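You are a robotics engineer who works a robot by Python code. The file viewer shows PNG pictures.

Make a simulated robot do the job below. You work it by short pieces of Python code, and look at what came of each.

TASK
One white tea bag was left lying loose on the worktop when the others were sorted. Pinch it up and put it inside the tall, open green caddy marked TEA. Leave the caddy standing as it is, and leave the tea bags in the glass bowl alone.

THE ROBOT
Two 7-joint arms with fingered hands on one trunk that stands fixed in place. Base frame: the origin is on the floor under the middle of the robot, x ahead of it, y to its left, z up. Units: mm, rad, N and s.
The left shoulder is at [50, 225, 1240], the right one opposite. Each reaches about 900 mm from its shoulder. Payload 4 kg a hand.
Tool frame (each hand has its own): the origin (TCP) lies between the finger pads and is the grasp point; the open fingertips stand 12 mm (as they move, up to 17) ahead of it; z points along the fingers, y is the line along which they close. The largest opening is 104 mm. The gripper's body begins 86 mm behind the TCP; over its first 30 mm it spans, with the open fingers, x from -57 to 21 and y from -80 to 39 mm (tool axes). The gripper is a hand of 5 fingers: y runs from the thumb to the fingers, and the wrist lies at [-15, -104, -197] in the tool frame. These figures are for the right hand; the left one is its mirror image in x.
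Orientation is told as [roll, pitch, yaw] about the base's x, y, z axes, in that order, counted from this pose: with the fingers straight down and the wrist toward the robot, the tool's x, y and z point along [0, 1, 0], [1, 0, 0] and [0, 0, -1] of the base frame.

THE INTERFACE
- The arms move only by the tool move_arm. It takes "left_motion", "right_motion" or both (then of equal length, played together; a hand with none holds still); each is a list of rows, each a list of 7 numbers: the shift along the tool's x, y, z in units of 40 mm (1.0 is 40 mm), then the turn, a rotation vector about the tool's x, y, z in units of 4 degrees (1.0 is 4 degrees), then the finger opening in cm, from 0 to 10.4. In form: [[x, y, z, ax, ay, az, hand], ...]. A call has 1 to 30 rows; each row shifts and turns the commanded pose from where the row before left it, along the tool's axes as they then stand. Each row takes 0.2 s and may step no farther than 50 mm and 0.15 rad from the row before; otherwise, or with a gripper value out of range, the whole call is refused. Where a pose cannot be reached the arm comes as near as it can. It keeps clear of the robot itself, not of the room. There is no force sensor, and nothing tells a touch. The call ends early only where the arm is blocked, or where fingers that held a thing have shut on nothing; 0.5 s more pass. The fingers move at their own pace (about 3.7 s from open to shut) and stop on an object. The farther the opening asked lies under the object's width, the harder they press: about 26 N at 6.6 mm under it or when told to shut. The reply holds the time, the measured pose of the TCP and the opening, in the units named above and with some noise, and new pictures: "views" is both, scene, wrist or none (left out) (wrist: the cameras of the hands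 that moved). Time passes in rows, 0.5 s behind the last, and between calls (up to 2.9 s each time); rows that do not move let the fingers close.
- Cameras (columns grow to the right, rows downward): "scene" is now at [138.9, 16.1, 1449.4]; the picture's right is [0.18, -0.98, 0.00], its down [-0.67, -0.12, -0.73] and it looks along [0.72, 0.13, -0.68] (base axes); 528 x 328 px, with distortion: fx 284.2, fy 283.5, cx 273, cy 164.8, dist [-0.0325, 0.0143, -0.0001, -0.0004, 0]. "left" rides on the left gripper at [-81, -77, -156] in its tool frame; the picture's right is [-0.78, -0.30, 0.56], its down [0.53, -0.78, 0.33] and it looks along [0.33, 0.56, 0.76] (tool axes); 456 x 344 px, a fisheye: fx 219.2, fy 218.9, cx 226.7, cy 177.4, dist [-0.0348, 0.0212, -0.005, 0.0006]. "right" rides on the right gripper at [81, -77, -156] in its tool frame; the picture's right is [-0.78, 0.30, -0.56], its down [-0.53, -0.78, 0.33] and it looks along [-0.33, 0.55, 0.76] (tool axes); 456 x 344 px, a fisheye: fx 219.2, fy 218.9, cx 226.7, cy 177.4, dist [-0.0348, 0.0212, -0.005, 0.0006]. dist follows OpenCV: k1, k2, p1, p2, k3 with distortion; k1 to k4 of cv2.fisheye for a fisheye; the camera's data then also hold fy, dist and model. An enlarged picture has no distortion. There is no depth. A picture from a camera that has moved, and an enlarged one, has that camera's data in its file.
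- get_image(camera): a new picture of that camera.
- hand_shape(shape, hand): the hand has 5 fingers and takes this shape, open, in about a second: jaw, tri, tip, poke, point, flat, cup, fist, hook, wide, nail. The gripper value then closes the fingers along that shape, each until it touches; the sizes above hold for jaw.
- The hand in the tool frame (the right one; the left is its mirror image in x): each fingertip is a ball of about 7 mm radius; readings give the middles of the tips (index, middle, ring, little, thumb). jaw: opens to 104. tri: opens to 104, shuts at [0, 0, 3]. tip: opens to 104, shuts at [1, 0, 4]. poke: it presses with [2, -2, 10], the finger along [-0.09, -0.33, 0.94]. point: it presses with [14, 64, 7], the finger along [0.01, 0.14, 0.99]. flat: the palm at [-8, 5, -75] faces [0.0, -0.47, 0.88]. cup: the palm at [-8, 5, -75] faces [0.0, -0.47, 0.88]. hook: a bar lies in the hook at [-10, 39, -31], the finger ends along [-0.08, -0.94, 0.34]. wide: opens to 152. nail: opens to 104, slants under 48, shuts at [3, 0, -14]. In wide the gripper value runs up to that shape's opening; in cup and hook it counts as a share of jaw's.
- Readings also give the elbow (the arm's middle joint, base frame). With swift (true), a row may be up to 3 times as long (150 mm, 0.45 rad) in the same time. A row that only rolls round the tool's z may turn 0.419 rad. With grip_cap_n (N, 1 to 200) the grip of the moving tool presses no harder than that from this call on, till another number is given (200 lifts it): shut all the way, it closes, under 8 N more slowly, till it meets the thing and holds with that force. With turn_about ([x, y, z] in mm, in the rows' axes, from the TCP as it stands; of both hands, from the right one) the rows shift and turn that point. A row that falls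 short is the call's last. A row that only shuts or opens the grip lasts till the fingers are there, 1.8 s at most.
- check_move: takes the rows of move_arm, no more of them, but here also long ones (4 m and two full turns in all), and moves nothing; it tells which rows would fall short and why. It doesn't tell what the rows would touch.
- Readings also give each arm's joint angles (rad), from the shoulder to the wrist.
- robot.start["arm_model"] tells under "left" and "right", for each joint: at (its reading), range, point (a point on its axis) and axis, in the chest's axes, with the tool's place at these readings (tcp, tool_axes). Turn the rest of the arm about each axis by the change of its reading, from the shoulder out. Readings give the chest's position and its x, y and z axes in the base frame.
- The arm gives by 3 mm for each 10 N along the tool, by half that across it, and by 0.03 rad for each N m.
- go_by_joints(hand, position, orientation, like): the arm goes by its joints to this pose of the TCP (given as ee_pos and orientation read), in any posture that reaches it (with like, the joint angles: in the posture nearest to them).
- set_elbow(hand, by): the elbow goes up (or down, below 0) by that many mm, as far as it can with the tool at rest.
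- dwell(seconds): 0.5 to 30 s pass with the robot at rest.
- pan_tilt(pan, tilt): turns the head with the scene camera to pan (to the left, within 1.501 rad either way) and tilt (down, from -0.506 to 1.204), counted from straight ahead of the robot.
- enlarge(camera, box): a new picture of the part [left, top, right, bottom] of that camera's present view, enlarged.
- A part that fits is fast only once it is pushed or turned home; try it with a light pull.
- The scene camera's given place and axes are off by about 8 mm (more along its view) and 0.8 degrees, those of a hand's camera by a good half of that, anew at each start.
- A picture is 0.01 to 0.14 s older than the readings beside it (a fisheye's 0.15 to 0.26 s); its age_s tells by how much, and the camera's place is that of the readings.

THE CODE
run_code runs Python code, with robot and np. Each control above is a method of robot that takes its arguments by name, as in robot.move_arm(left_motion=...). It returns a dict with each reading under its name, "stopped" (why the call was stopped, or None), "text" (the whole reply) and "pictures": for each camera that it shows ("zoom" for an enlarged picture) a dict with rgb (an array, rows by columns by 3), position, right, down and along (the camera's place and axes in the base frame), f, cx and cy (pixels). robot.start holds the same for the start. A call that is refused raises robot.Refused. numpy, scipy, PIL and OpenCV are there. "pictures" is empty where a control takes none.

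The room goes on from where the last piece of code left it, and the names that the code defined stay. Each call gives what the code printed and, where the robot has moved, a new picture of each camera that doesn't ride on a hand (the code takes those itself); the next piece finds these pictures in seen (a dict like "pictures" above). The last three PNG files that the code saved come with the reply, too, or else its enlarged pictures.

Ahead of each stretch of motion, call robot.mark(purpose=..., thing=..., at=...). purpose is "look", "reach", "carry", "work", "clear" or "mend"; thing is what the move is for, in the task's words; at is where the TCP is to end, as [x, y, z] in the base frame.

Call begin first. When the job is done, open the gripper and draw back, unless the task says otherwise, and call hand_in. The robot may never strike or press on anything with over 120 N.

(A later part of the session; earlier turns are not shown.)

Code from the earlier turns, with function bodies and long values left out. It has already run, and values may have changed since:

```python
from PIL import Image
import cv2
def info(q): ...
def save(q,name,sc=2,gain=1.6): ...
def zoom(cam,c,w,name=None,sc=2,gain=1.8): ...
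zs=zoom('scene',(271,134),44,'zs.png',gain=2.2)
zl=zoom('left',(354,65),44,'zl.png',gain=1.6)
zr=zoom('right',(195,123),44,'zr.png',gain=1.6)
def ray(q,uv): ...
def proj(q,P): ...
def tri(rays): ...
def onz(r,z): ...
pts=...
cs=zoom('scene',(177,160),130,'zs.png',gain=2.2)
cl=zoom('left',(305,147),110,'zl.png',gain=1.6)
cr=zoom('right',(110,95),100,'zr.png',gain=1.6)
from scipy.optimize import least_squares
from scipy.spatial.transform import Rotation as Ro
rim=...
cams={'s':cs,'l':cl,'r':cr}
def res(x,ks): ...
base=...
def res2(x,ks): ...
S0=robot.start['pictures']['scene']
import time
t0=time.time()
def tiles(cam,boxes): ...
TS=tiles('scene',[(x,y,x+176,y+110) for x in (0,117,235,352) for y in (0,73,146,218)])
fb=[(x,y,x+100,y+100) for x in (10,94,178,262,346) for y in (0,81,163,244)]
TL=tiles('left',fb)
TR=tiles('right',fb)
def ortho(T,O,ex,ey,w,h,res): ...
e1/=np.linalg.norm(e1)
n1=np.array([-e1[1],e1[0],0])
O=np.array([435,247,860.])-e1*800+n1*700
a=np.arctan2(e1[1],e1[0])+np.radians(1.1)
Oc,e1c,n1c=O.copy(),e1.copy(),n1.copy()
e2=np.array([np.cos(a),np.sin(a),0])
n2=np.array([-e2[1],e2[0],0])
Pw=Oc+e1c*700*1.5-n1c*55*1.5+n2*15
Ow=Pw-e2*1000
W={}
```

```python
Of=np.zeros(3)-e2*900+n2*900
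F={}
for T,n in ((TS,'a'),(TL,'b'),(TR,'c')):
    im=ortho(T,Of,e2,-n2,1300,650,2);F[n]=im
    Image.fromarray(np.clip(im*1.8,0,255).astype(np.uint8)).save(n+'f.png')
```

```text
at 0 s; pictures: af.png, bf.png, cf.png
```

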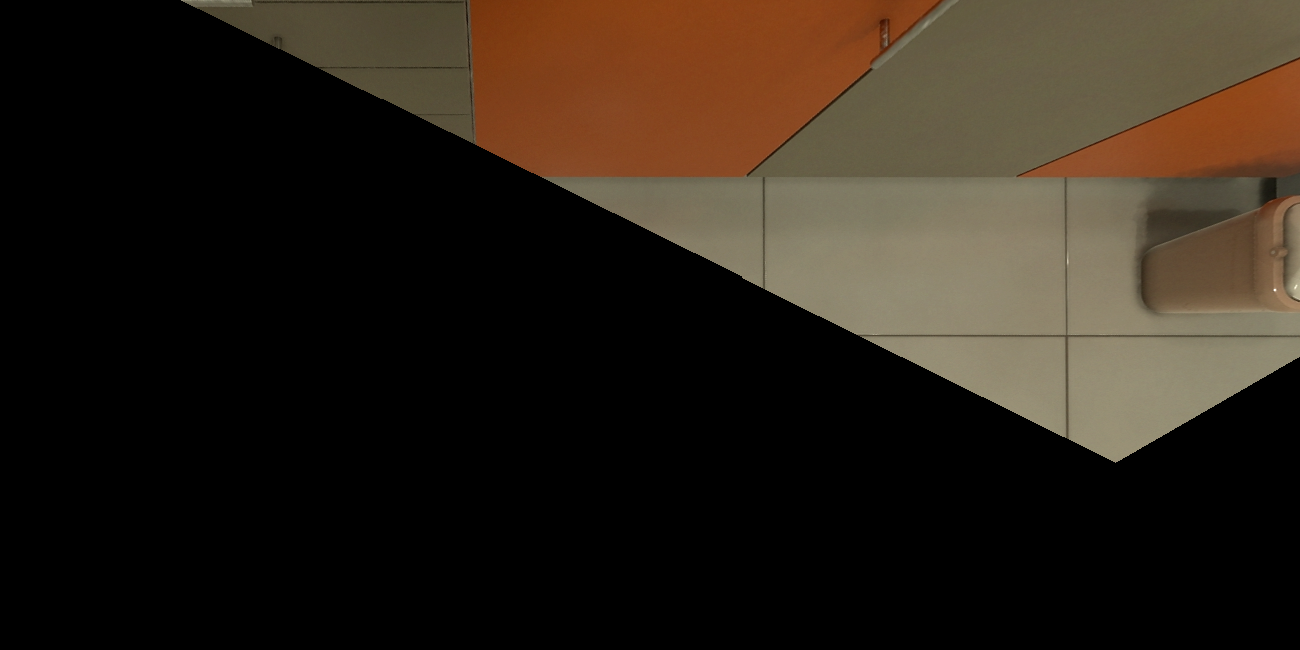

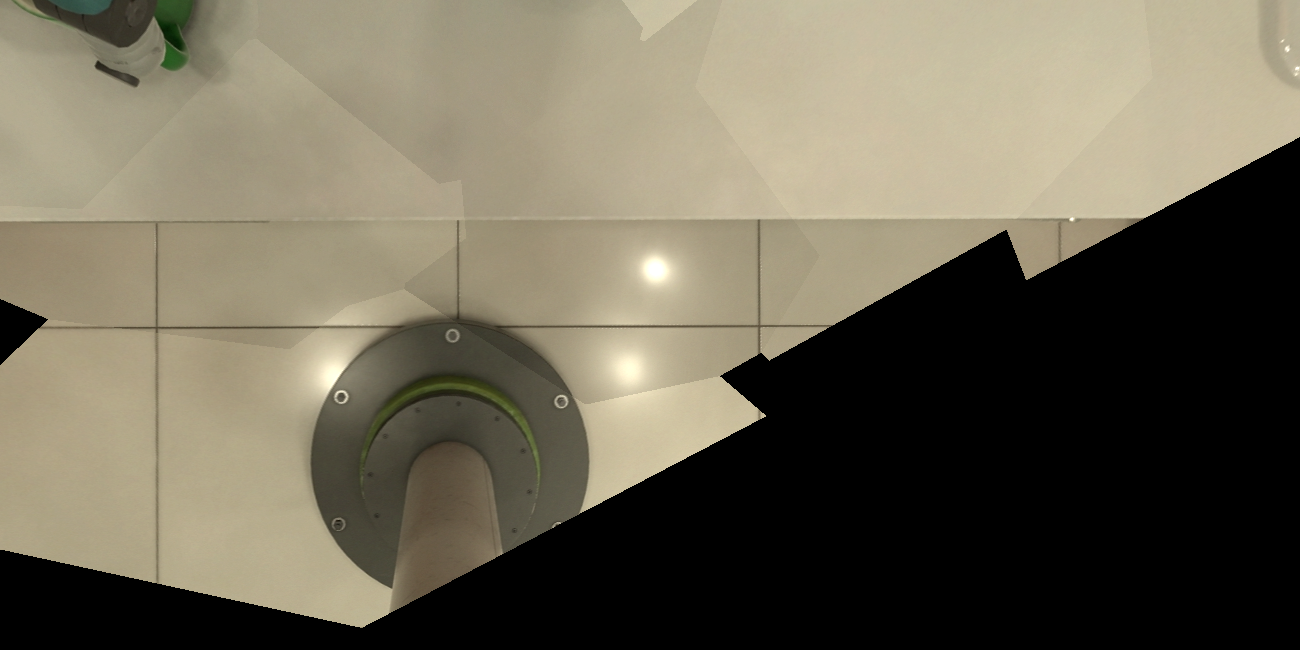

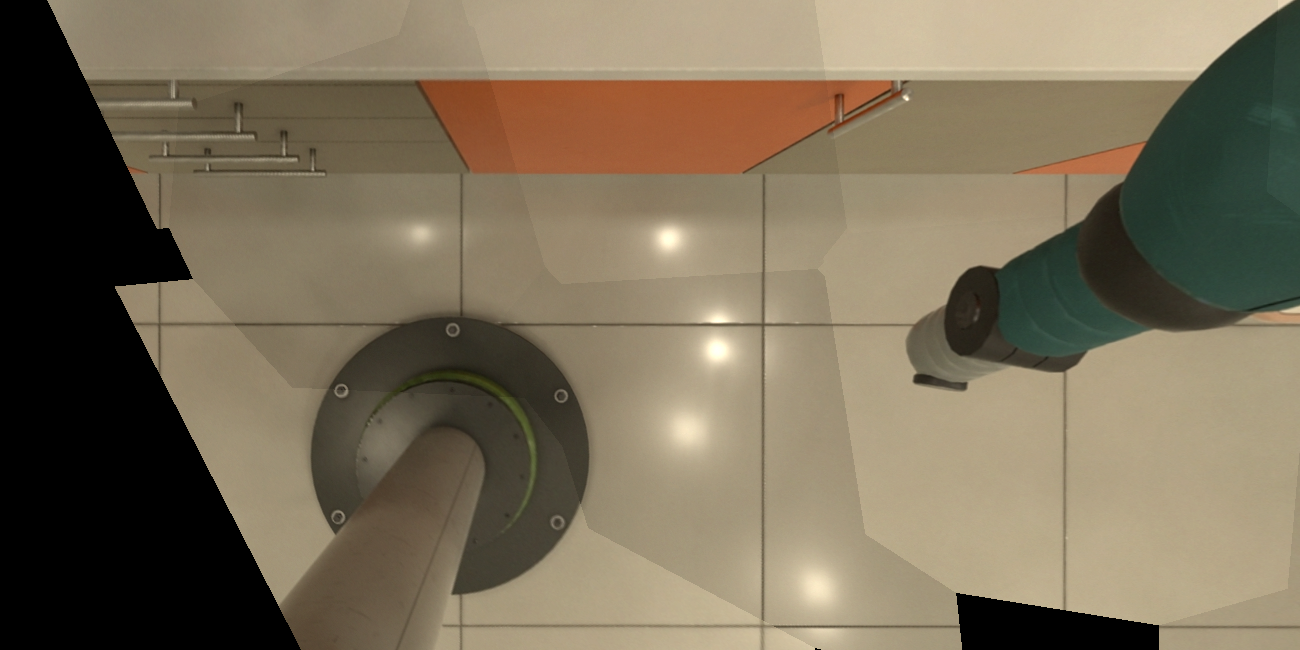

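```python
C0={'a':TS[0]['position'],'b':TL[0]['position'],'c':TR[0]['position']}
def g(im):
    x=cv2.cvtColor(im.astype(np.float32),cv2.COLOR_RGB2GRAY);x=cv2.GaussianBlur(x,(0,0),1.0)
    return x/(cv2.GaussianBlur(x,(0,0),8)+1)
WG={k:g(v) for k,v in W.items()}
def match(A,B,u,v,r=14,s=11):
    t=A[v-r:v+r+1,u-r:u+r+1];b=B[v-r-s:v+r+s+1,u-r-s:u+r+s+1]
    m=cv2.matchTemplate(b,t,cv2.TM_CCOEFF_NORMED);j,i=np.unravel_index(m.argmax(),m.shape)
    if not(0<i<2*s and 0<j<2*s): return None
    dx=.5*(m[j,i-1]-m[j,i+1])/(m[j,i-1]-2*m[j,i]+m[j,i+1]);dy=.5*(m[j-1,i]-m[j+1,i])/(m[j-1,i]-2*m[j,i]+m[j+1,i])
    return u+i-s+dx,v+j-s+dy,m[j,i]
def dr(k,P): d=P-C0[k]; return d/np.linalg.norm(d)
wp=lambda u,v:Ow+e2*u*1.5+np.array([0,0,-1.5*v])
fp=lambda u,v:Of+e2*u*2-n2*v*2
tp=lambda u,v:Oc+e1c*u*1.5-n1c*v*1.5
obs=[] # (kind, {cam:dir})
for v in (180,230,280,329):
    for u in (403,476,550,624,697,772,846,919,1290,1364):
        o={'c':dr('c',wp(u,v))}
        if W['c'][v-25:v+25,u-25:u+25].sum(2).min()==0: continue
        for k in 'ab':
            if W[k][v-25:v+25,u-25:u+25].sum(2).min()==0: continue
            m=match(WG['c'],WG[k],u,v)
            if m and m[2]>0.88: o[k]=dr(k,wp(m[0],m[1]))
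        if len(o)>1: obs.append(('wall',o,None))
print(len(obs))
for ij,d in {(0,0):{'b':(157,327.3),'c':(160,323.5)},(2,0):{'b':(759.3,325.8),'c':(763.3,324.5)},(3,0):{'a':(1067,335.5)},(1,1):{'c':(461,625.5)},(2,1):{'c':(762.7,626)}}.items():
    obs.append(('floor',{k:dr(k,fp(*uv)) for k,uv in d.items()},ij))
for i,d in enumerate([{'b':(338.3,524),'c':(338,517.3)},{'b':(341.3,397),'c':(341.3,391)},{'b':(452.5,335.5),'c':(452.6,330)},{'b':(561,401.5),'c':(561,396)},{'c':(557.5,522.5)}]):
    obs.append(('bolt',{k:dr(k,fp(*uv)) for k,uv in d.items()},i))
for d in [{'a':(747,176.5),'c':(743,173)},{'a':(1016,177),'c':(1013,173.5)}]:
    obs.append(('free',{k:dr(k,fp(*uv)) for k,uv in d.items()},None))
for d in [{'a':(393.5,230),'b':(389,237),'c':(385,226.5)},{'a':(355.5,233.5),'b':(350,239.3),'c':(347,229.5)}]:
    obs.append(('free',{k:dr(k,tp(*uv)) for k,uv in d.items()},None))
for k,v in pts.items():
    obs.append(('free',{c:ray(q,(a_/2-.25,b_/2-.25))[1] for c,q,(a_,b_) in zip('abc',(zs,zl,zr),v)},k))
def unpack(x):
    return {k:(x[6*i:6*i+3],Ro.from_rotvec(x[6*i+3:6*i+6])) for i,k in enumerate('abc')}
def points(x):
    cm=unpack(x);ang,dw,fx,fy,ts,br,bz,ba=x[18:26];e=np.array([np.cos(ang),np.sin(ang),0]);n=np.array([-e[1],e[0],0]);out=[]
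    for kind,o,ex in obs:
        rs=[(C0[k]+cm[k][0],cm[k][1].apply(d)) for k,d in o.items()]
        if kind=='wall': P=np.mean([p+d*(dw-p@n)/(d@n) for p,d in rs],0)
        elif kind=='floor': P=np.array([fx,fy,0])+e*ts*ex[0]-n*ts*ex[1]
        elif kind=='bolt': t=ba-ex*np.pi/3;P=np.array([br*np.cos(t),br*np.sin(t),bz])
        else: P=tri(rs)[0]
        out.append((P,rs))
    return out
def resb(x):
    r=[]
    for P,rs in points(x):
        for p,d in rs: v=(P-p)/np.linalg.norm(P-p); r+=list(np.cross(v,d)/0.0008)
    for i,k in enumerate('abc'):
        sp,sr=(6,0.009) if k=='a' else (3,0.005)
        r+=list(x[6*i:6*i+3]/sp)+list(x[6*i+3:6*i+6]/sr)
    return np.array(r)
b0=fp(338,520)
x0=np.r_[np.zeros(18),a,Pw@n2,fp(158,325)[:2],600,250,30,np.arctan2(b0[1],b0[0])]
sol=least_squares(resb,x0,x_scale='jac',loss='soft_l1')
x=sol.x;print(np.std(sol.fun))
for i,k in enumerate('abc'): print(k,x[6*i:6*i+3],np.round(np.degrees(x[6*i+3:6*i+6]),2).tolist())
print(np.round(x[18:],3).tolist())
for (P,rs),ob in zip(points(x),obs):
    if ob[0]=='free': print(ob[2],P,tri(rs)[1])
```

```text
24
0.2172998590036553
a [ 1.   2.6 -2. ] [0.64, -0.5, 0.08]
b [3.3 0.4 2.4] [0.08, -0.13, -0.15]
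c [-0.7  2.8 -2.4] [0.1, 0.05, 0.05]
[-0.934, 1100.084, -144.29, 621.028, 602.546, 244.766, 48.984, 2.709]
None [ 762.  -121.9   99.7] [0.0, 0.0]
None [1061.5 -526.1   96.6] [0.5, 0.5]
None [580.3 597.3 903.2] [0.3, 0.0, 0.3]
None [547.5 641.7 900. ] [0.1, 0.2, 0.2]
nearL [869.6 191.1 884.1] [0.2, 0.1, 0.2]
farL [911.  192.1 884. ] [0.1, 0.2, 0.2]
tipnear [880.7 135.1 893.8] [0.1, 0.0, 0.1]
tipfar [904.1 136.3 894.8] [0.3, 0.2, 0.5]
nearMid [873.4 159.4 880.6] [0.5, 0.3, 0.4]
string [871.3 145.3 888.4] [0.0, 0.0, 0.0]
at 0 s; pictures: none, as the robot has not moved
```

```python
XB=x.copy()
Rb=np.array([[0,1,0],[1,0,0],[0,0,-1.]]).T
def Rof(o): return Ro.from_euler('xyz',o).as_matrix()@Rb
def ori(R): return Ro.from_matrix(R@Rb.T).as_euler('xyz')
st=robot.start
def row(p0,R0,p1,R1,g_):
    return list(R0.T@(np.array(p1,float)-p0)/40)+list(np.degrees(Ro.from_matrix(R0.T@R1).as_rotvec())/4)+[g_]
pL=np.array(st['left_ee_pos']);RL=Rof(st['left_orientation'])
for P,o in [([890,175,892],[0,0,0]),([890,175,892],[0,-0.4,0]),([890,175,892],[0,-0.68,0]),([870,175,892],[0,-0.68,-0.1]),([850,175,892],[0,-0.4,0]),([820,175,892],[0,0,0])]:
    r=robot.check_move(left_motion=[row(pL,RL,P,Rof(o),6)])
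    print(P,o,r['text'],'\n')
```

```text
[890, 175, 892] [0, 0, 0] left hand would fall short: row 1 (row 1: joint 1, 2 at its end (1 is at the shoulder); short by 240.0 mm and 0.14 rad; no clear posture reaches the last pose from here)
left fingertips at the last pose, as now bent (base frame): [[948.0, 170.0, 888.0], [949.0, 187.0, 887.0], [950.0, 204.0, 891.0], [947.0, 219.0, 910.0], [831.0, 176.0, 889.0]] 

[890, 175, 892] [0, -0.4, 0] left hand would fall short: row 1 (row 1: joint 1, 2 at its end (1 is at the shoulder); short by 221.0 mm and 0.209 rad; no clear posture reaches the last pose from here)
left fingertips at the last pose, as now bent (base frame): [[944.0, 170.0, 911.0], [945.0, 187.0, 910.0], [945.0, 204.0, 915.0], [935.0, 219.0, 931.0], [836.0, 176.0, 866.0]] 

[890, 175, 892] [0, -0.68, 0] left hand would fall short: row 1 (row 1: joint 1, 2 at its end (1 is at the shoulder); short by 220.0 mm and 0.279 rad; no clear posture reaches the last pose from here)
left fingertips at the last pose, as now bent (base frame): [[937.0, 170.0, 925.0], [938.0, 187.0, 925.0], [936.0, 204.0, 929.0], [922.0, 219.0, 942.0], [845.0, 176.0, 853.0]] 

[870, 175, 892] [0, -0.68, -0.1] left hand would fall short: row 1 (row 1: joint 1, 2 at its end (1 is at the shoulder); short by 201.0 mm and 0.279 rad; another posture of the arm reaches the last pose)
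left fingertips at the last pose, as now bent (base frame): [[916.0, 165.0, 925.0], [919.0, 182.0, 925.0], [919.0, 199.0, 929.0], [906.0, 215.0, 942.0], [825.0, 180.0, 853.0]] 

[850, 175, 892] [0, -0.4, 0] left hand would fall short: row 1 (row 1: joint 1, 2 at its end (1 is at the shoulder); short by 191.0 mm and 0.175 rad; another posture of the arm reaches the last pose)
left fingertips at the last pose, as now bent (base frame): [[904.0, 170.0, 911.0], [905.0, 187.0, 911.0], [905.0, 204.0, 915.0], [895.0, 219.0, 931.0], [796.0, 176.0, 867.0]] 

[820, 175, 892] [0, 0, 0] left hand would fall short: row 1 (row 1: joint 1, 2 at its end (1 is at the shoulder); short by 185.0 mm and 0.105 rad; no clear posture reaches the last pose from here; it does with the tool turned by [0.0, -0.524, 0.0] rad about the base axes)
left fingertips at the last pose, as now bent (base frame): [[878.0, 170.0, 888.0], [879.0, 187.0, 887.0], [880.0, 204.0, 891.0], [877.0, 219.0, 910.0], [761.0, 176.0, 889.0]]
at 0 s; pictures: scene
```

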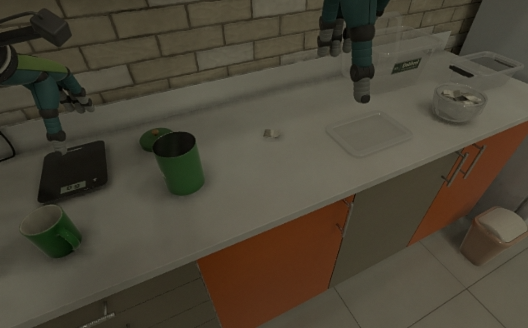

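```python
AM=robot.start['arm_model']['left'];CH=np.array([0,0,1240.])
at=np.array(AM['at']);rng=np.array(AM['range']);JP=np.array(AM['point'])+CH;JA=np.array(AM['axis']);JA/=np.linalg.norm(JA,axis=1)[:,None]
T0p=np.array(AM['tcp'])+CH;T0R=Ro.from_matrix(np.array(AM['tool_axes']).T).as_matrix()
def fk(q,full=False):
    R=np.eye(3);t=np.zeros(3);ps=[]
    for i in range(7):
        ps.append(R@JP[i]+t)
        Ri=Ro.from_rotvec(JA[i]*(q[i]-at[i])).as_matrix()
        t=t+R@(JP[i]-Ri@JP[i]);R=R@Ri
    return (R@T0p+t,R@T0R,np.array(ps)) if full else (R@T0p+t,R@T0R)
def ik(P,R,q0,w=0.5):
    def f(q):
        p,r=fk(q);return np.r_[p-P,300*Ro.from_matrix(r@R.T).as_rotvec(),w*(q-q0)]
    s=least_squares(f,np.clip(q0,rng[:,0]+.01,rng[:,1]-.01),bounds=(rng[:,0],rng[:,1]))
    return s.x,np.linalg.norm(s.fun[:6])
for q4 in (0.035,0.1,0.2,0.3,0.4):
    q=at.copy();q[3]=q4;ps=fk(q,True)[2];print(q4,np.linalg.norm(ps[5]-ps[1]))
print('wrist in tool',T0R.T@(JP[5]-T0p))
tipP=np.array([-14,63,0.])
ql=np.array([1.1,0.1,-0.8,0.4,1.0,-0.4,0.3])
np.set_printoptions(precision=2,suppress=True)
for X,Z in ((895,896),(905,892),(912,890),(918,886)):
    for pit in (-0.25,-0.35,-0.45):
        R=Rof([0,pit,0.05]);P=np.array([X,175,Z])-R@tipP
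        wr=P+R@np.array([15,-104,-197]);q,e=ik(P,R,ql)
        r=robot.check_move(left_motion=[row(pL,RL,P,R,6)])
        print(X,pit,round(np.linalg.norm(wr-JP[1]),1),q,round(e,1),r['text'].split('rad;')[1].split('\n')[0])
cm=unpack(XB)
def corr(q,k):
    q=dict(q);q['position']=q['position']+cm[k][0]
    for n in ('right','down','along'): q[n]=cm[k][1].apply(q[n])
    return q
cams={'s':corr(cs,'a'),'l':corr(cl,'b'),'r':corr(cr,'c')}
r=least_squares(res,[700,350,1000,55],args=('slr',)); print('rim',r.x,np.std(r.fun))
r=least_squares(res2,[700,350,860,55],args=('slr',)); print('base',r.x,np.std(r.fun))
```

```text
0.035 680.7299049863789
0.1 681.2830849521205
0.2 680.730338735965
0.3 678.4775792042839
0.4 674.5304516787029
wrist in tool [  15.  -104.5 -197.2]
895 -0.25 663.2 [ 1.12  0.19 -0.99  0.59  0.46 -0.64  0.61] 0.0  another posture of the arm reaches the last pose)
895 -0.35 656.8 [ 1.04  0.2  -0.9   0.66  0.25 -0.57  0.72] 0.0  another posture of the arm reaches the last pose)
895 -0.45 654.0 [ 0.95  0.18 -0.75  0.69  0.   -0.49  0.78] 0.0  another posture of the arm reaches the last pose)
905 -0.25 673.9 [ 1.17  0.13 -1.03  0.42  0.54 -0.56  0.55] 0.0  another posture of the arm reaches the last pose)
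905 -0.35 667.6 [ 1.08  0.16 -0.94  0.53  0.3  -0.5   0.7 ] 0.0  another posture of the arm reaches the last pose)
905 -0.45 664.8 [ 1.    0.15 -0.79  0.57  0.01 -0.43  0.81] 0.0  another posture of the arm reaches the last pose)
912 -0.25 681.2 [ 1.22  0.04 -1.05  0.2   0.67 -0.46  0.43] 0.0  another posture of the arm reaches the last pose)
912 -0.35 674.9 [ 1.13  0.12 -0.99  0.4   0.36 -0.44  0.68] 0.0  another posture of the arm reaches the last pose)
912 -0.45 672.0 [ 1.05  0.12 -0.83  0.46  0.03 -0.37  0.83] 0.0  another posture of the arm reaches the last pose)
918 -0.25 688.1 [ 1.24  0.   -1.03  0.12  0.71 -0.42  0.37] 5.9  no clear posture reaches the last pose from here)
918 -0.35 681.8 [ 1.21 -0.   -1.09  0.11  0.61 -0.3   0.52] 0.0  another posture of the arm reaches the last pose)
918 -0.45 679.0 [ 1.11  0.07 -0.93  0.3   0.08 -0.29  0.87] 0.0  another posture of the arm reaches the last pose)
rim [ 634.75  360.   1016.28   52.46] 0.3170633586873364
base [635.42 360.47 883.63  53.12] 0.5332165542783969
at 0 s; pictures: scene
```

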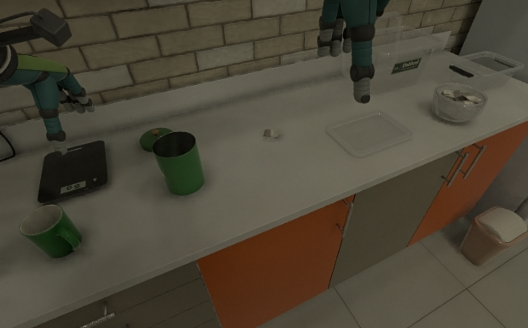

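```python
CAD=np.array([635,360,1016.]);CR=53
def cad_dist(P):
    dr_=np.hypot(P[...,0]-CAD[0],P[...,1]-CAD[1])-CR;dz=P[...,2]-CAD[2]
    return np.hypot(np.maximum(dr_,0),np.maximum(dz,0))
hp=np.array([[x,y,z] for x in (-49,0,61) for y,z in ((113,-12),(50,-40),(0,-60),(-52,-90))]+[[-100,-77,-140]])
tipF=np.array([5,106,-19.])
for tipw,pit in (([915,172,950],-0.12),([900,172,960],-0.12)):
  R=Rof([0,pit,0.0]);P=np.array(tipw)-R@tipF
  for q3 in (-0.6,-1.0,-1.4,-1.8):
    q,e=ik(P,R,np.array([1.2,0.1,q3,0.5,0.8,-0.5,0.6]))
    path=[fk(at+(q-at)*s_,True) for s_ in np.linspace(0,1,21)]
    cl_=min(cad_dist(p+hp@r.T).min() for p,r,_ in path)
    dev=max(np.linalg.norm(np.cross(p-T0p,(P-T0p)/np.linalg.norm(P-T0p))) for p,r,_ in path)
    print(P,q,round(e,1),'clear',round(cl_),'dev',round(dev),'elbow',path[-1][2][3])
    if q3==-1.0: print(np.array([np.r_[p,p+r@tipF,ori(r),(p+r@tipF)@n2] for p,r,_ in path[::2]]))
```

```text
[812.04 167.   918.45] [ 1.14  0.21 -0.89  0.72  0.55 -0.88  0.46] 0.0 clear 0 dev 233 elbow [ 369.46  281.67 1107.13]
[812.04 167.   918.45] [ 1.21  0.25 -1.13  0.72  0.71 -0.83  0.55] 0.0 clear 0 dev 221 elbow [ 374.55  293.92 1126.68]
[[ 457.6   406.7  1187.1   556.19  445.95 1206.12   -0.     -0.      0.33
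   712.37]
 [ 482.89  465.92 1167.48  574.59  519.18 1186.86   -0.15   -0.01    0.45
   770.76]
 [ 507.13  510.19 1127.02  592.93  573.44 1143.15   -0.27    0.01    0.54
   817.79]
 [ 535.4   531.12 1071.59  617.6   600.   1082.55   -0.36    0.05    0.59
   853.43]
 [ 570.19  524.68 1010.41  651.76  594.94 1016.13   -0.41    0.09    0.6
   877.86]
 [ 610.86  491.77  953.31  694.73  559.47  955.35   -0.43    0.12    0.56
   891.28]
 [ 654.56  437.58  908.32  743.06  499.13  909.52   -0.42    0.13    0.49
   894.18]
 [ 697.95  370.15  880.53  792.29  422.17  884.45   -0.38    0.11    0.4
   887.92]
 [ 738.82  298.16  872.29  838.69  337.42  882.66   -0.29    0.06    0.28
   874.74]
 [ 776.69  228.98  884.57  879.99  252.43  904.57   -0.17   -0.02    0.15
   857.33]
 [ 812.04  167.    918.45  915.    172.    950.     -0.     -0.12   -0.
   837.57]]
[812.04 167.   918.45] [ 1.29  0.27 -1.37  0.72  0.87 -0.77  0.64] 0.0 clear 0 dev 209 elbow [ 379.79  301.1  1148.5 ]
[812.04 167.   918.45] [ 1.37  0.28 -1.61  0.72  1.04 -0.71  0.71] 0.0 clear 0 dev 200 elbow [ 384.84  302.88 1171.15]
[797.04 167.   928.45] [ 1.11  0.26 -0.9   0.86  0.53 -0.96  0.52] 0.0 clear 0 dev 220 elbow [ 361.67  301.54 1098.84]
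[797.04 167.   928.45] [ 1.19  0.31 -1.13  0.86  0.68 -0.9   0.62] 0.0 clear 0 dev 208 elbow [ 367.72  316.24 1123.16]
[[ 457.6   406.7  1187.1   556.19  445.95 1206.12   -0.     -0.      0.33
   712.37]
 [ 480.28  462.14 1166.69  572.4   514.68 1186.02   -0.13   -0.01    0.45
   766.32]
 [ 502.67  502.63 1127.8   589.34  564.61 1144.17   -0.24    0.01    0.53
   809.66]
 [ 529.3   521.2  1075.95  612.71  588.49 1087.62   -0.33    0.04    0.58
   842.65]
 [ 562.34  514.56 1019.31  645.26  583.11 1026.24   -0.38    0.08    0.58
   865.6 ]
 [ 601.21  483.52  966.51  686.36  549.54  970.14   -0.4     0.11    0.55
   878.63]
 [ 643.34  432.49  924.67  732.85  492.5   927.59   -0.39    0.12    0.48
   882.03]
 [ 685.6   368.33  898.35  780.57  419.05  903.86   -0.35    0.1     0.39
   876.64]
 [ 725.67  298.63  889.69  825.78  336.93  901.26   -0.27    0.05    0.27
   864.08]
 [ 762.75  230.06  899.49  866.05  252.99  920.11   -0.16   -0.03    0.14
   846.45]
 [ 797.04  167.    928.45  900.    172.    960.     -0.     -0.12   -0.
   825.52]]
[797.04 167.   928.45] [ 1.29  0.34 -1.38  0.86  0.83 -0.83  0.72] 0.0 clear 0 dev 197 elbow [ 373.95  324.76 1150.41]
[797.04 167.   928.45] [ 1.39  0.35 -1.63  0.86  0.99 -0.75  0.8 ] 0.0 clear 0 dev 186 elbow [ 379.98  326.53 1178.96]
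at 0 s; pictures: none, as the robot has not moved
```

```python
out=[]
for X in (520,560,600,640):
  for Y in (260,300,340):
    for Z in (1120,1150):
      for pit in (0,-0.15,-0.3):
        R=Rof([0,pit,0.2]);P=np.array([X,Y,Z])
        for q0 in ([0.6,1.0,-0.4,1.7,1.0,-1.5,0.8],[1.0,0.9,-0.8,1.7,1.0,-1.5,0.8],[1.3,0.9,-1.2,1.7,1.0,-1.4,0.8]):
            q,e=ik(P,R,np.array(q0))
            path=[fk(at+(q-at)*s_,True) for s_ in np.linspace(0,1,13)]
            cl_=min(cad_dist(p+hp@r.T).min() for p,r,_ in path)
            dev=max(np.linalg.norm(np.cross(p-T0p,(P-T0p)/np.linalg.norm(P-T0p))) for p,r,_ in path)
            out.append((dev,cl_,P,pit,q,e,path[-1][2][3]))
out.sort(key=lambda t:t[0])
for X in (520,560,600,640):
    for o in [o for o in out if o[2][0]==X][:6]: print(round(o[0]),round(o[1]),o[2],o[3],o[4],round(o[5],1),o[6])
```

```text
48 155 [ 520  340 1150] -0.3 [ 0.97  1.25 -0.66  2.24  0.82 -1.45  1.  ] 0.0 [ 158.93  553.7  1185.11]
49 155 [ 520  340 1150] -0.3 [ 1.33  1.34 -1.07  2.24  0.86 -1.35  1.09] 0.0 [ 147.61  561.46 1226.12]
50 141 [ 520  340 1150] -0.15 [ 1.38  1.27 -1.06  2.13  1.02 -1.45  1.  ] 0.0 [ 168.65  554.66 1226.98]
51 152 [ 520  340 1150] -0.3 [ 0.75  1.09 -0.35  2.24  0.74 -1.59  0.86] 0.0 [ 177.44  532.63 1130.24]
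51 143 [ 520  340 1150] -0.15 [ 1.06  1.18 -0.66  2.13  0.95 -1.58  0.91] 0.0 [ 183.81  543.88 1182.29]
53 142 [ 520  300 1150] -0.3 [ 1.34  1.22 -1.07  2.27  0.81 -1.47  1.16] 0.0 [ 185.06  547.78 1217.74]
61 149 [ 560  340 1150] -0.3 [ 1.33  1.24 -1.07  2.11  0.83 -1.34  1.04] 0.0 [ 178.89  550.32 1218.13]
62 149 [ 560  340 1150] -0.3 [ 1.01  1.14 -0.68  2.11  0.77 -1.46  0.93] 0.0 [ 191.52  538.07 1170.14]
63 134 [ 560  340 1150] -0.15 [ 1.38  1.18 -1.07  2.    0.99 -1.44  0.95] 0.0 [ 198.68  541.99 1221.64]
64 135 [ 560  300 1150] -0.3 [ 1.34  1.14 -1.08  2.14  0.78 -1.44  1.11] 0.0 [ 210.59  535.41 1212.03]
65 122 [ 560  300 1150] -0.15 [ 1.4   1.09 -1.08  2.03  0.94 -1.52  1.03] 0.0 [ 226.68  527.08 1218.65]
65 148 [ 560  340 1150] -0.3 [ 0.84  1.   -0.42  2.11  0.69 -1.57  0.8 ] 0.0 [ 206.83  515.82 1122.73]
74 143 [ 600  340 1150] -0.3 [ 1.34  1.15 -1.08  1.97  0.81 -1.32  0.99] 0.0 [ 208.11  536.7  1212.34]
77 128 [ 600  340 1150] -0.15 [ 1.4   1.09 -1.08  1.86  0.96 -1.42  0.89] 0.0 [ 226.9   526.94 1218.48]
77 129 [ 600  300 1150] -0.3 [ 1.35  1.06 -1.09  2.    0.76 -1.41  1.05] 0.0 [ 234.91  521.19 1208.37]
77 145 [ 600  340 1150] -0.3 [ 1.06  1.05 -0.72  1.97  0.73 -1.44  0.86] 0.0 [ 220.5   521.43 1162.65]
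78 115 [ 600  300 1150] -0.15 [ 1.41  1.01 -1.1   1.89  0.92 -1.48  0.97] 0.0 [ 250.53  511.67 1216.91]
78 125 [ 600  340 1120] -0.3 [ 1.28  1.16 -1.11  1.98  0.75 -1.27  1.03] 0.0 [ 202.26  538.76 1203.97]
88 138 [ 640  340 1150] -0.3 [ 1.36  1.05 -1.1   1.82  0.79 -1.29  0.93] 0.0 [ 235.75  520.75 1209.17]
91 122 [ 640  340 1120] -0.3 [ 1.3   1.07 -1.11  1.84  0.74 -1.24  0.97] 0.0 [ 230.33  522.9  1199.28]
91 126 [ 640  300 1150] -0.3 [ 1.37  0.98 -1.11  1.85  0.74 -1.36  1.  ] 0.0 [ 258.35  505.03 1206.9 ]
92 123 [ 640  340 1150] -0.15 [ 1.42  1.   -1.1   1.71  0.93 -1.38  0.83] 0.0 [ 253.77  509.44 1217.72]
93 143 [ 640  340 1150] -0.3 [ 1.12  0.96 -0.76  1.82  0.7  -1.4   0.8 ] 0.0 [ 247.26  503.7  1160.37]
93 110 [ 640  300 1150] -0.15 [ 1.43  0.93 -1.12  1.74  0.9  -1.44  0.91] 0.0 [ 273.6   494.08 1217.2 ]
at 0 s; pictures: none, as the robot has not moved
```

```python
def rd(r):
    print('t',r['time'],'stopped',r['stopped']);print({k:r[k] for k in r if k.startswith('left_')})
robot.mark(purpose='reach',thing='loose white tea bag',at=[812,167,860])
r=robot.hand_shape(shape='flat',hand='left');rd(r)
L1=robot.get_image(camera='left')['pictures']['left'];save(L1,'L.png',2.5)
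print(r['text'])
```

```text
t 0.9 stopped None
{'left_ee_pos': [457.6, 406.2, 1186.9], 'left_orientation': [-0.002, -0.001, 0.332], 'left_finger_gap': 0.1, 'left_shape': 'flat', 'left_fingertips': [[-10.6, 92.0, -19.5], [10.8, 104.9, -17.3], [32.3, 95.1, -21.8], [53.2, 73.1, -31.6], [-48.4, 52.4, -44.1]], 'left_joint angles': [-0.113, 1.819, 0.435, 2.1, 1.417, -1.335, 0.983], 'left_elbow': [80.7, 561.6, 1329.2]}
time: 0.9
left_ee_pos: [457.6, 406.2, 1186.9]
left_orientation: [-0.002, -0.001, 0.332]
left_finger_gap: 0.1
left_shape: flat
left_fingertips: [[-10.6, 92.0, -19.5], [10.8, 104.9, -17.3], [32.3, 95.1, -21.8], [53.2, 73.1, -31.6], [-48.4, 52.4, -44.1]]
left_joint angles: [-0.113, 1.819, 0.435, 2.1, 1.417, -1.335, 0.983]
left_elbow: [80.7, 561.6, 1329.2]
right_ee_pos: [462.5, -0.6, 1310.2]
right_orientation: [0.002, -0.001, 0.331]
right_finger_gap: 103.6
right_shape: jaw
right_fingertips: [[5.6, 58.1, 3.0], [-10.9, 58.8, 3.6], [-28.2, 59.2, -0.2], [-43.5, 57.2, -19.4], [-0.3, -59.2, 2.7]]
right_joint angles: [2.044, 0.442, -1.297, 1.812, 1.534, -1.614, 1.084]
right_elbow: [334.0, -355.7, 1393.4]
chest position: [0.4, -0.3, 1241.2]
chest axes: [[1.0, 0.0, 0.0], [0.0, 1.0, 0.0], [0.0, 0.0, 1.0]]
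head pan, tilt: [0.18, 0.754]
at 1 s; pictures: scene, L.png
```

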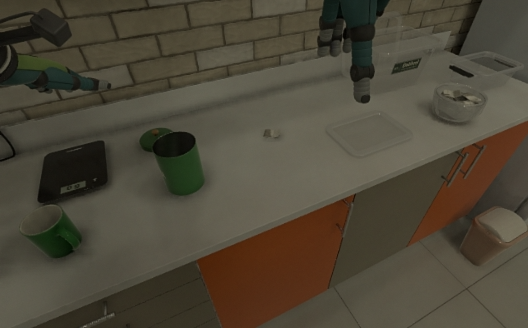

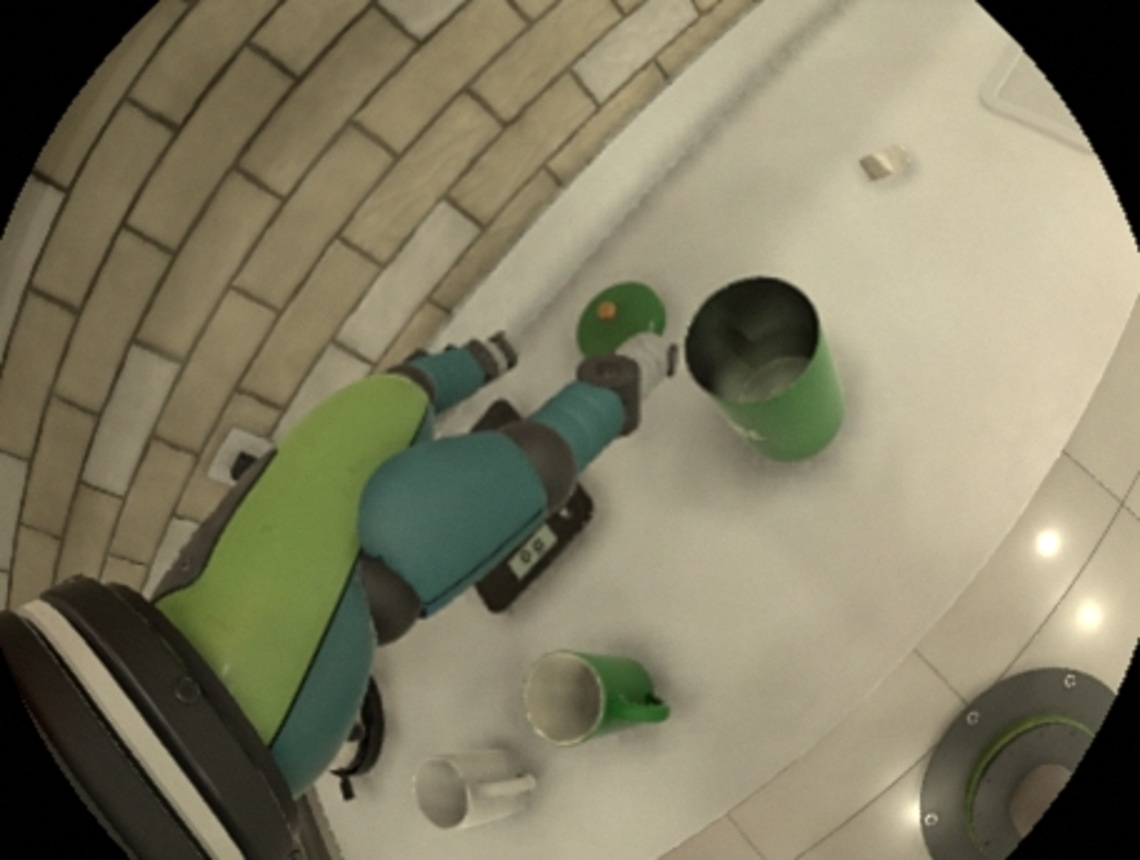

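```python
tipsF=np.array(r['left_fingertips']);tipM=tipsF[1]
r=robot.go_by_joints(hand='left',position=[580,300,1140],orientation=[0,-0.18,0.2],like=[1.2,1.0,-0.9,2.0,0.87,-1.53,0.97]);rd(r)
print(r['text'].split('\n')[0])
cmdP=np.array([580,300,1140.]);cmdR=Rof([0,-0.18,0.2])
L2=robot.get_image(camera='left')['pictures']['left'];save(L2,'L.png',2)
BAG=np.array([890,165,885.])
print(proj(L2,BAG))
z2=zoom('left',proj(L2,BAG),50,'zl.png',gain=1.6);print(info(z2));r2=r
```

```text
t 4.1 stopped None
{'left_ee_pos': [579.5, 300.7, 1140.6], 'left_orientation': [0.0, -0.175, 0.205], 'left_finger_gap': 0.1, 'left_shape': 'flat', 'left_fingertips': [[-11.8, 98.3, -26.4], [9.3, 106.1, -19.9], [31.6, 97.8, -23.3], [55.2, 73.9, -33.8], [-40.4, 57.5, -47.3]], 'left_joint angles': [1.196, 1.0, -0.862, 1.99, 0.82, -1.564, 0.951], 'left_elbow': [242.1, 511.6, 1175.8]}
time: 4.1
[329.96 117.84]
{'position': [495.6, 200.7, 1280.7], 'right': [-0.0332, -0.7994, -0.6], 'down': [-0.8004, 0.3807, -0.463], 'along': [0.5985, 0.4649, -0.6524], 'f': 1378.8, 'cx': -524.3, 'cy': 663.1, 'age_s': 0.188}
at 4 s; pictures: scene, L.png, zl.png
```

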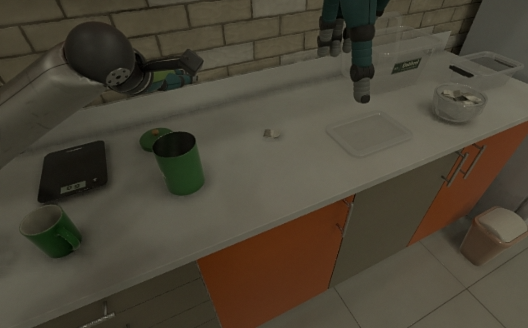

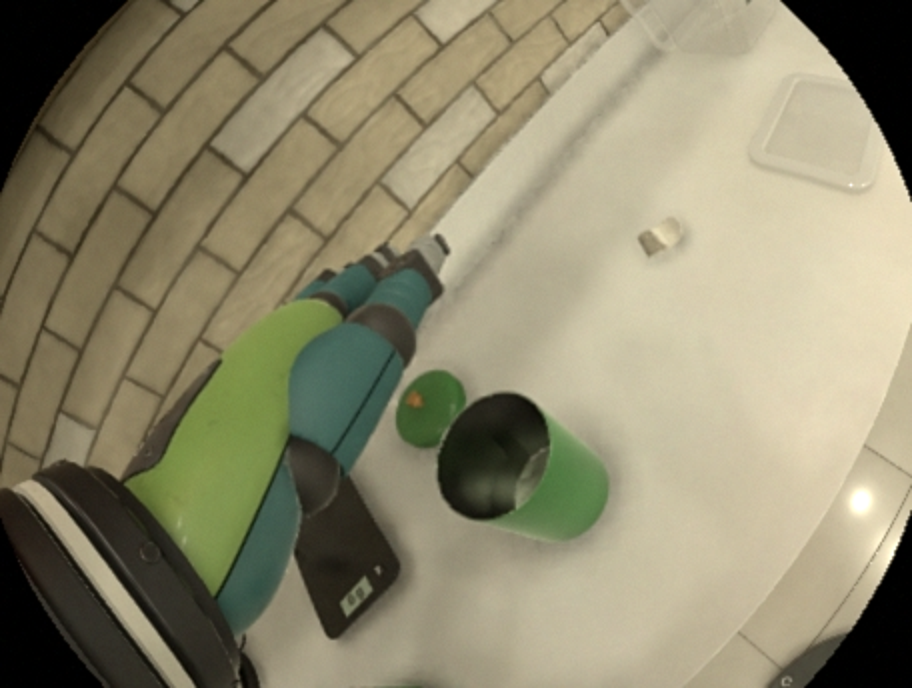

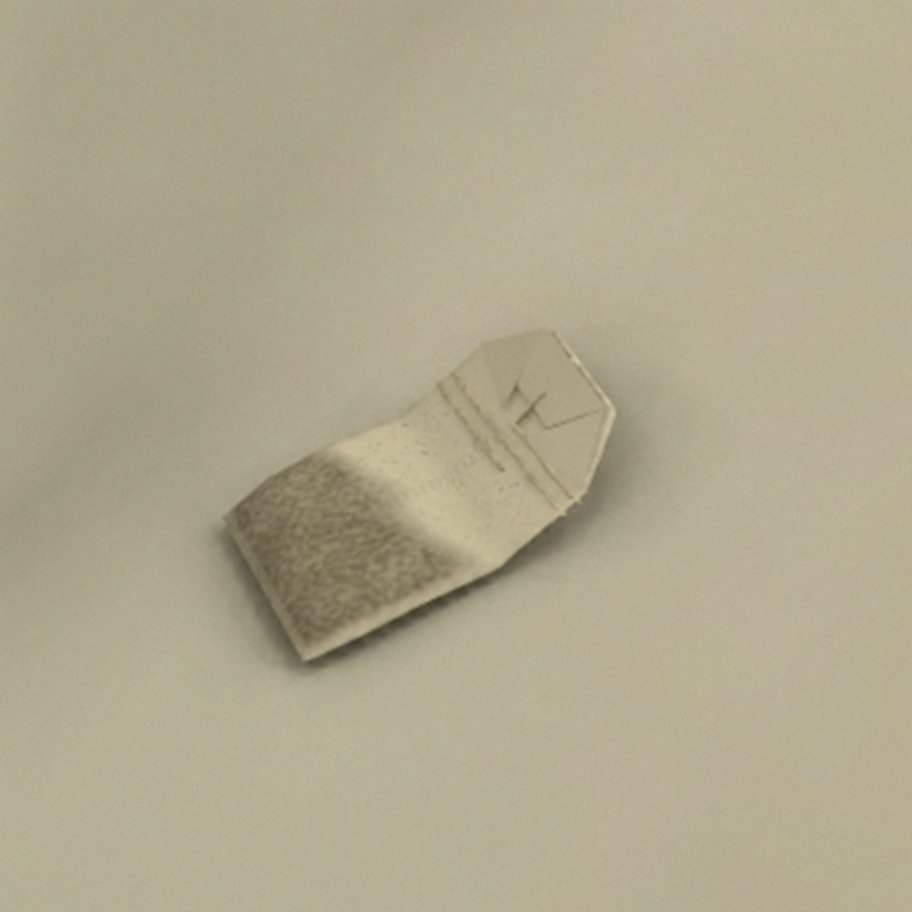

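```python
from scipy.spatial.transform import Slerp
from scipy.interpolate import PchipInterpolator
tipsF=np.array(r['left_fingertips']);tipM=tipsF[1]
def plan(wps,n,gap,ease=True):
    Ps=np.array([cmdP]+[w[0] for w in wps],float);Rs=Ro.from_matrix([cmdR]+[w[1] for w in wps])
    d=np.linalg.norm(np.diff(Ps,axis=0),axis=1)+np.array([(Rs[i].inv()*Rs[i+1]).magnitude()*100 for i in range(len(wps))])+1e-6
    s_=np.r_[0,np.cumsum(d)]/d.sum();s_[-1]=1
    if ease:
        v=np.minimum(np.minimum(np.arange(n)+1,n-np.arange(n)),3.);t=np.cumsum(v)/v.sum()
    else: t=np.arange(1,n+1)/n
    t=np.clip(t,0,1)
    P=PchipInterpolator(s_,Ps)(t);R=Slerp(s_,Rs)(t).as_matrix()
    rows=[];p0,R0_=cmdP,cmdR
    gs=np.broadcast_to(gap,(n,))
    for p_,R_,g_ in zip(P,R,gs): rows.append([float(v) for v in row(p0,R0_,p_,R_,g_)]);p0,R0_=p_,R_
    return rows,p0,R0_
def go(wps,n,gap,ease=True,**kw):
    global cmdP,cmdR
    rows,p,R=plan(wps,n,gap,ease)
    r=robot.move_arm(left_motion=rows,**kw);cmdP,cmdR=p,R
    rd(r);print('cmd',cmdP,ori(cmdR).round(3).tolist())
    extra=[l for l in r['text'].split('\n') if not l.startswith(('left_','right_','chest','head','time'))]
    if extra: print(extra)
    return r
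def tipose(T,pit,yaw=0.0,roll=0.0):
    R=Rof([roll,pit,yaw]);return np.array(T,float)-R@tipM,R
rows,_,_=plan([tipose([895,180,965],-0.13)],10,10.4)
print(robot.check_move(left_motion=rows)['text'])
for X,pit in ((915,-0.08),(922,-0.08),(922,-0.12),(926,-0.15)):
    rows,_,_=plan([tipose([895,180,965],-0.13),tipose([X,172,887],pit),tipose([780,172,887],0.0)],28,10.4)
    print(X,pit,robot.check_move(left_motion=rows)['text'])
```

```text
every row is in reach
left fingertips at the last pose, as now bent (base frame): [[886.0, 159.0, 970.0], [895.0, 181.0, 965.0], [886.0, 203.0, 968.0], [861.0, 226.0, 975.0], [843.0, 131.0, 985.0]]
915 -0.08 every row is in reach
left fingertips at the last pose, as now bent (base frame): [[772.0, 151.0, 893.0], [780.0, 173.0, 887.0], [772.0, 195.0, 891.0], [748.0, 218.0, 901.0], [731.0, 123.0, 914.0]]
922 -0.08 every row is in reach
left fingertips at the last pose, as now bent (base frame): [[772.0, 151.0, 893.0], [780.0, 173.0, 887.0], [772.0, 195.0, 891.0], [748.0, 218.0, 901.0], [731.0, 123.0, 914.0]]
922 -0.12 every row is in reach
left fingertips at the last pose, as now bent (base frame): [[772.0, 151.0, 893.0], [780.0, 173.0, 887.0], [772.0, 195.0, 891.0], [748.0, 218.0, 901.0], [731.0, 123.0, 914.0]]
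926 -0.15 every row is in reach
left fingertips at the last pose, as now bent (base frame): [[772.0, 151.0, 893.0], [780.0, 173.0, 887.0], [772.0, 195.0, 891.0], [748.0, 218.0, 901.0], [731.0, 123.0, 914.0]]
at 4 s; pictures: scene
```

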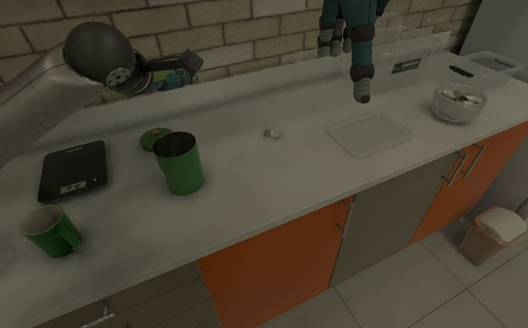

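```python
w=tipose([898,180,960],-0.11)
robot.mark(purpose='reach',thing='loose white tea bag',at=w[0].round().tolist())
r=go([w],11,10.4);r3=r
L3=robot.get_image(camera='left')['pictures']['left'];save(L3,'L.png',2)
z3=zoom('left',proj(L3,BAG),90,'zl.png',gain=1.6);print(info(z3))
zr3=zoom('right',(195,118),70,'zr.png',gain=1.6)
```

```text
t 6.8 stopped None
{'left_ee_pos': [794.1, 169.6, 928.4], 'left_orientation': [0.0, -0.112, 0.0], 'left_finger_gap': 0.1, 'left_shape': 'flat', 'left_fingertips': [[-11.8, 98.3, -26.4], [9.3, 106.1, -19.9], [31.6, 97.8, -23.3], [55.5, 74.9, -36.4], [-40.4, 57.5, -47.3]], 'left_joint angles': [1.166, 0.311, -1.061, 0.873, 0.651, -0.927, 0.583], 'left_elbow': [362.4, 314.9, 1116.9]}
cmd [794.73 170.7  928.57] [0.0, -0.11, 0.0]
["left joints allow a turn about the tool's z of: [0.873, -0.873]"]
{'position': [700.3, 89.0, 1074.0], 'right': [-0.2329, -0.7753, -0.5871], 'down': [-0.7352, 0.5356, -0.4155], 'along': [0.6366, 0.3349, -0.6947], 'f': 1072.2, 'cx': 194.9, 'cy': 309.5, 'age_s': 0.17}
at 7 s; pictures: scene, L.png, zl.png, zr.png
```

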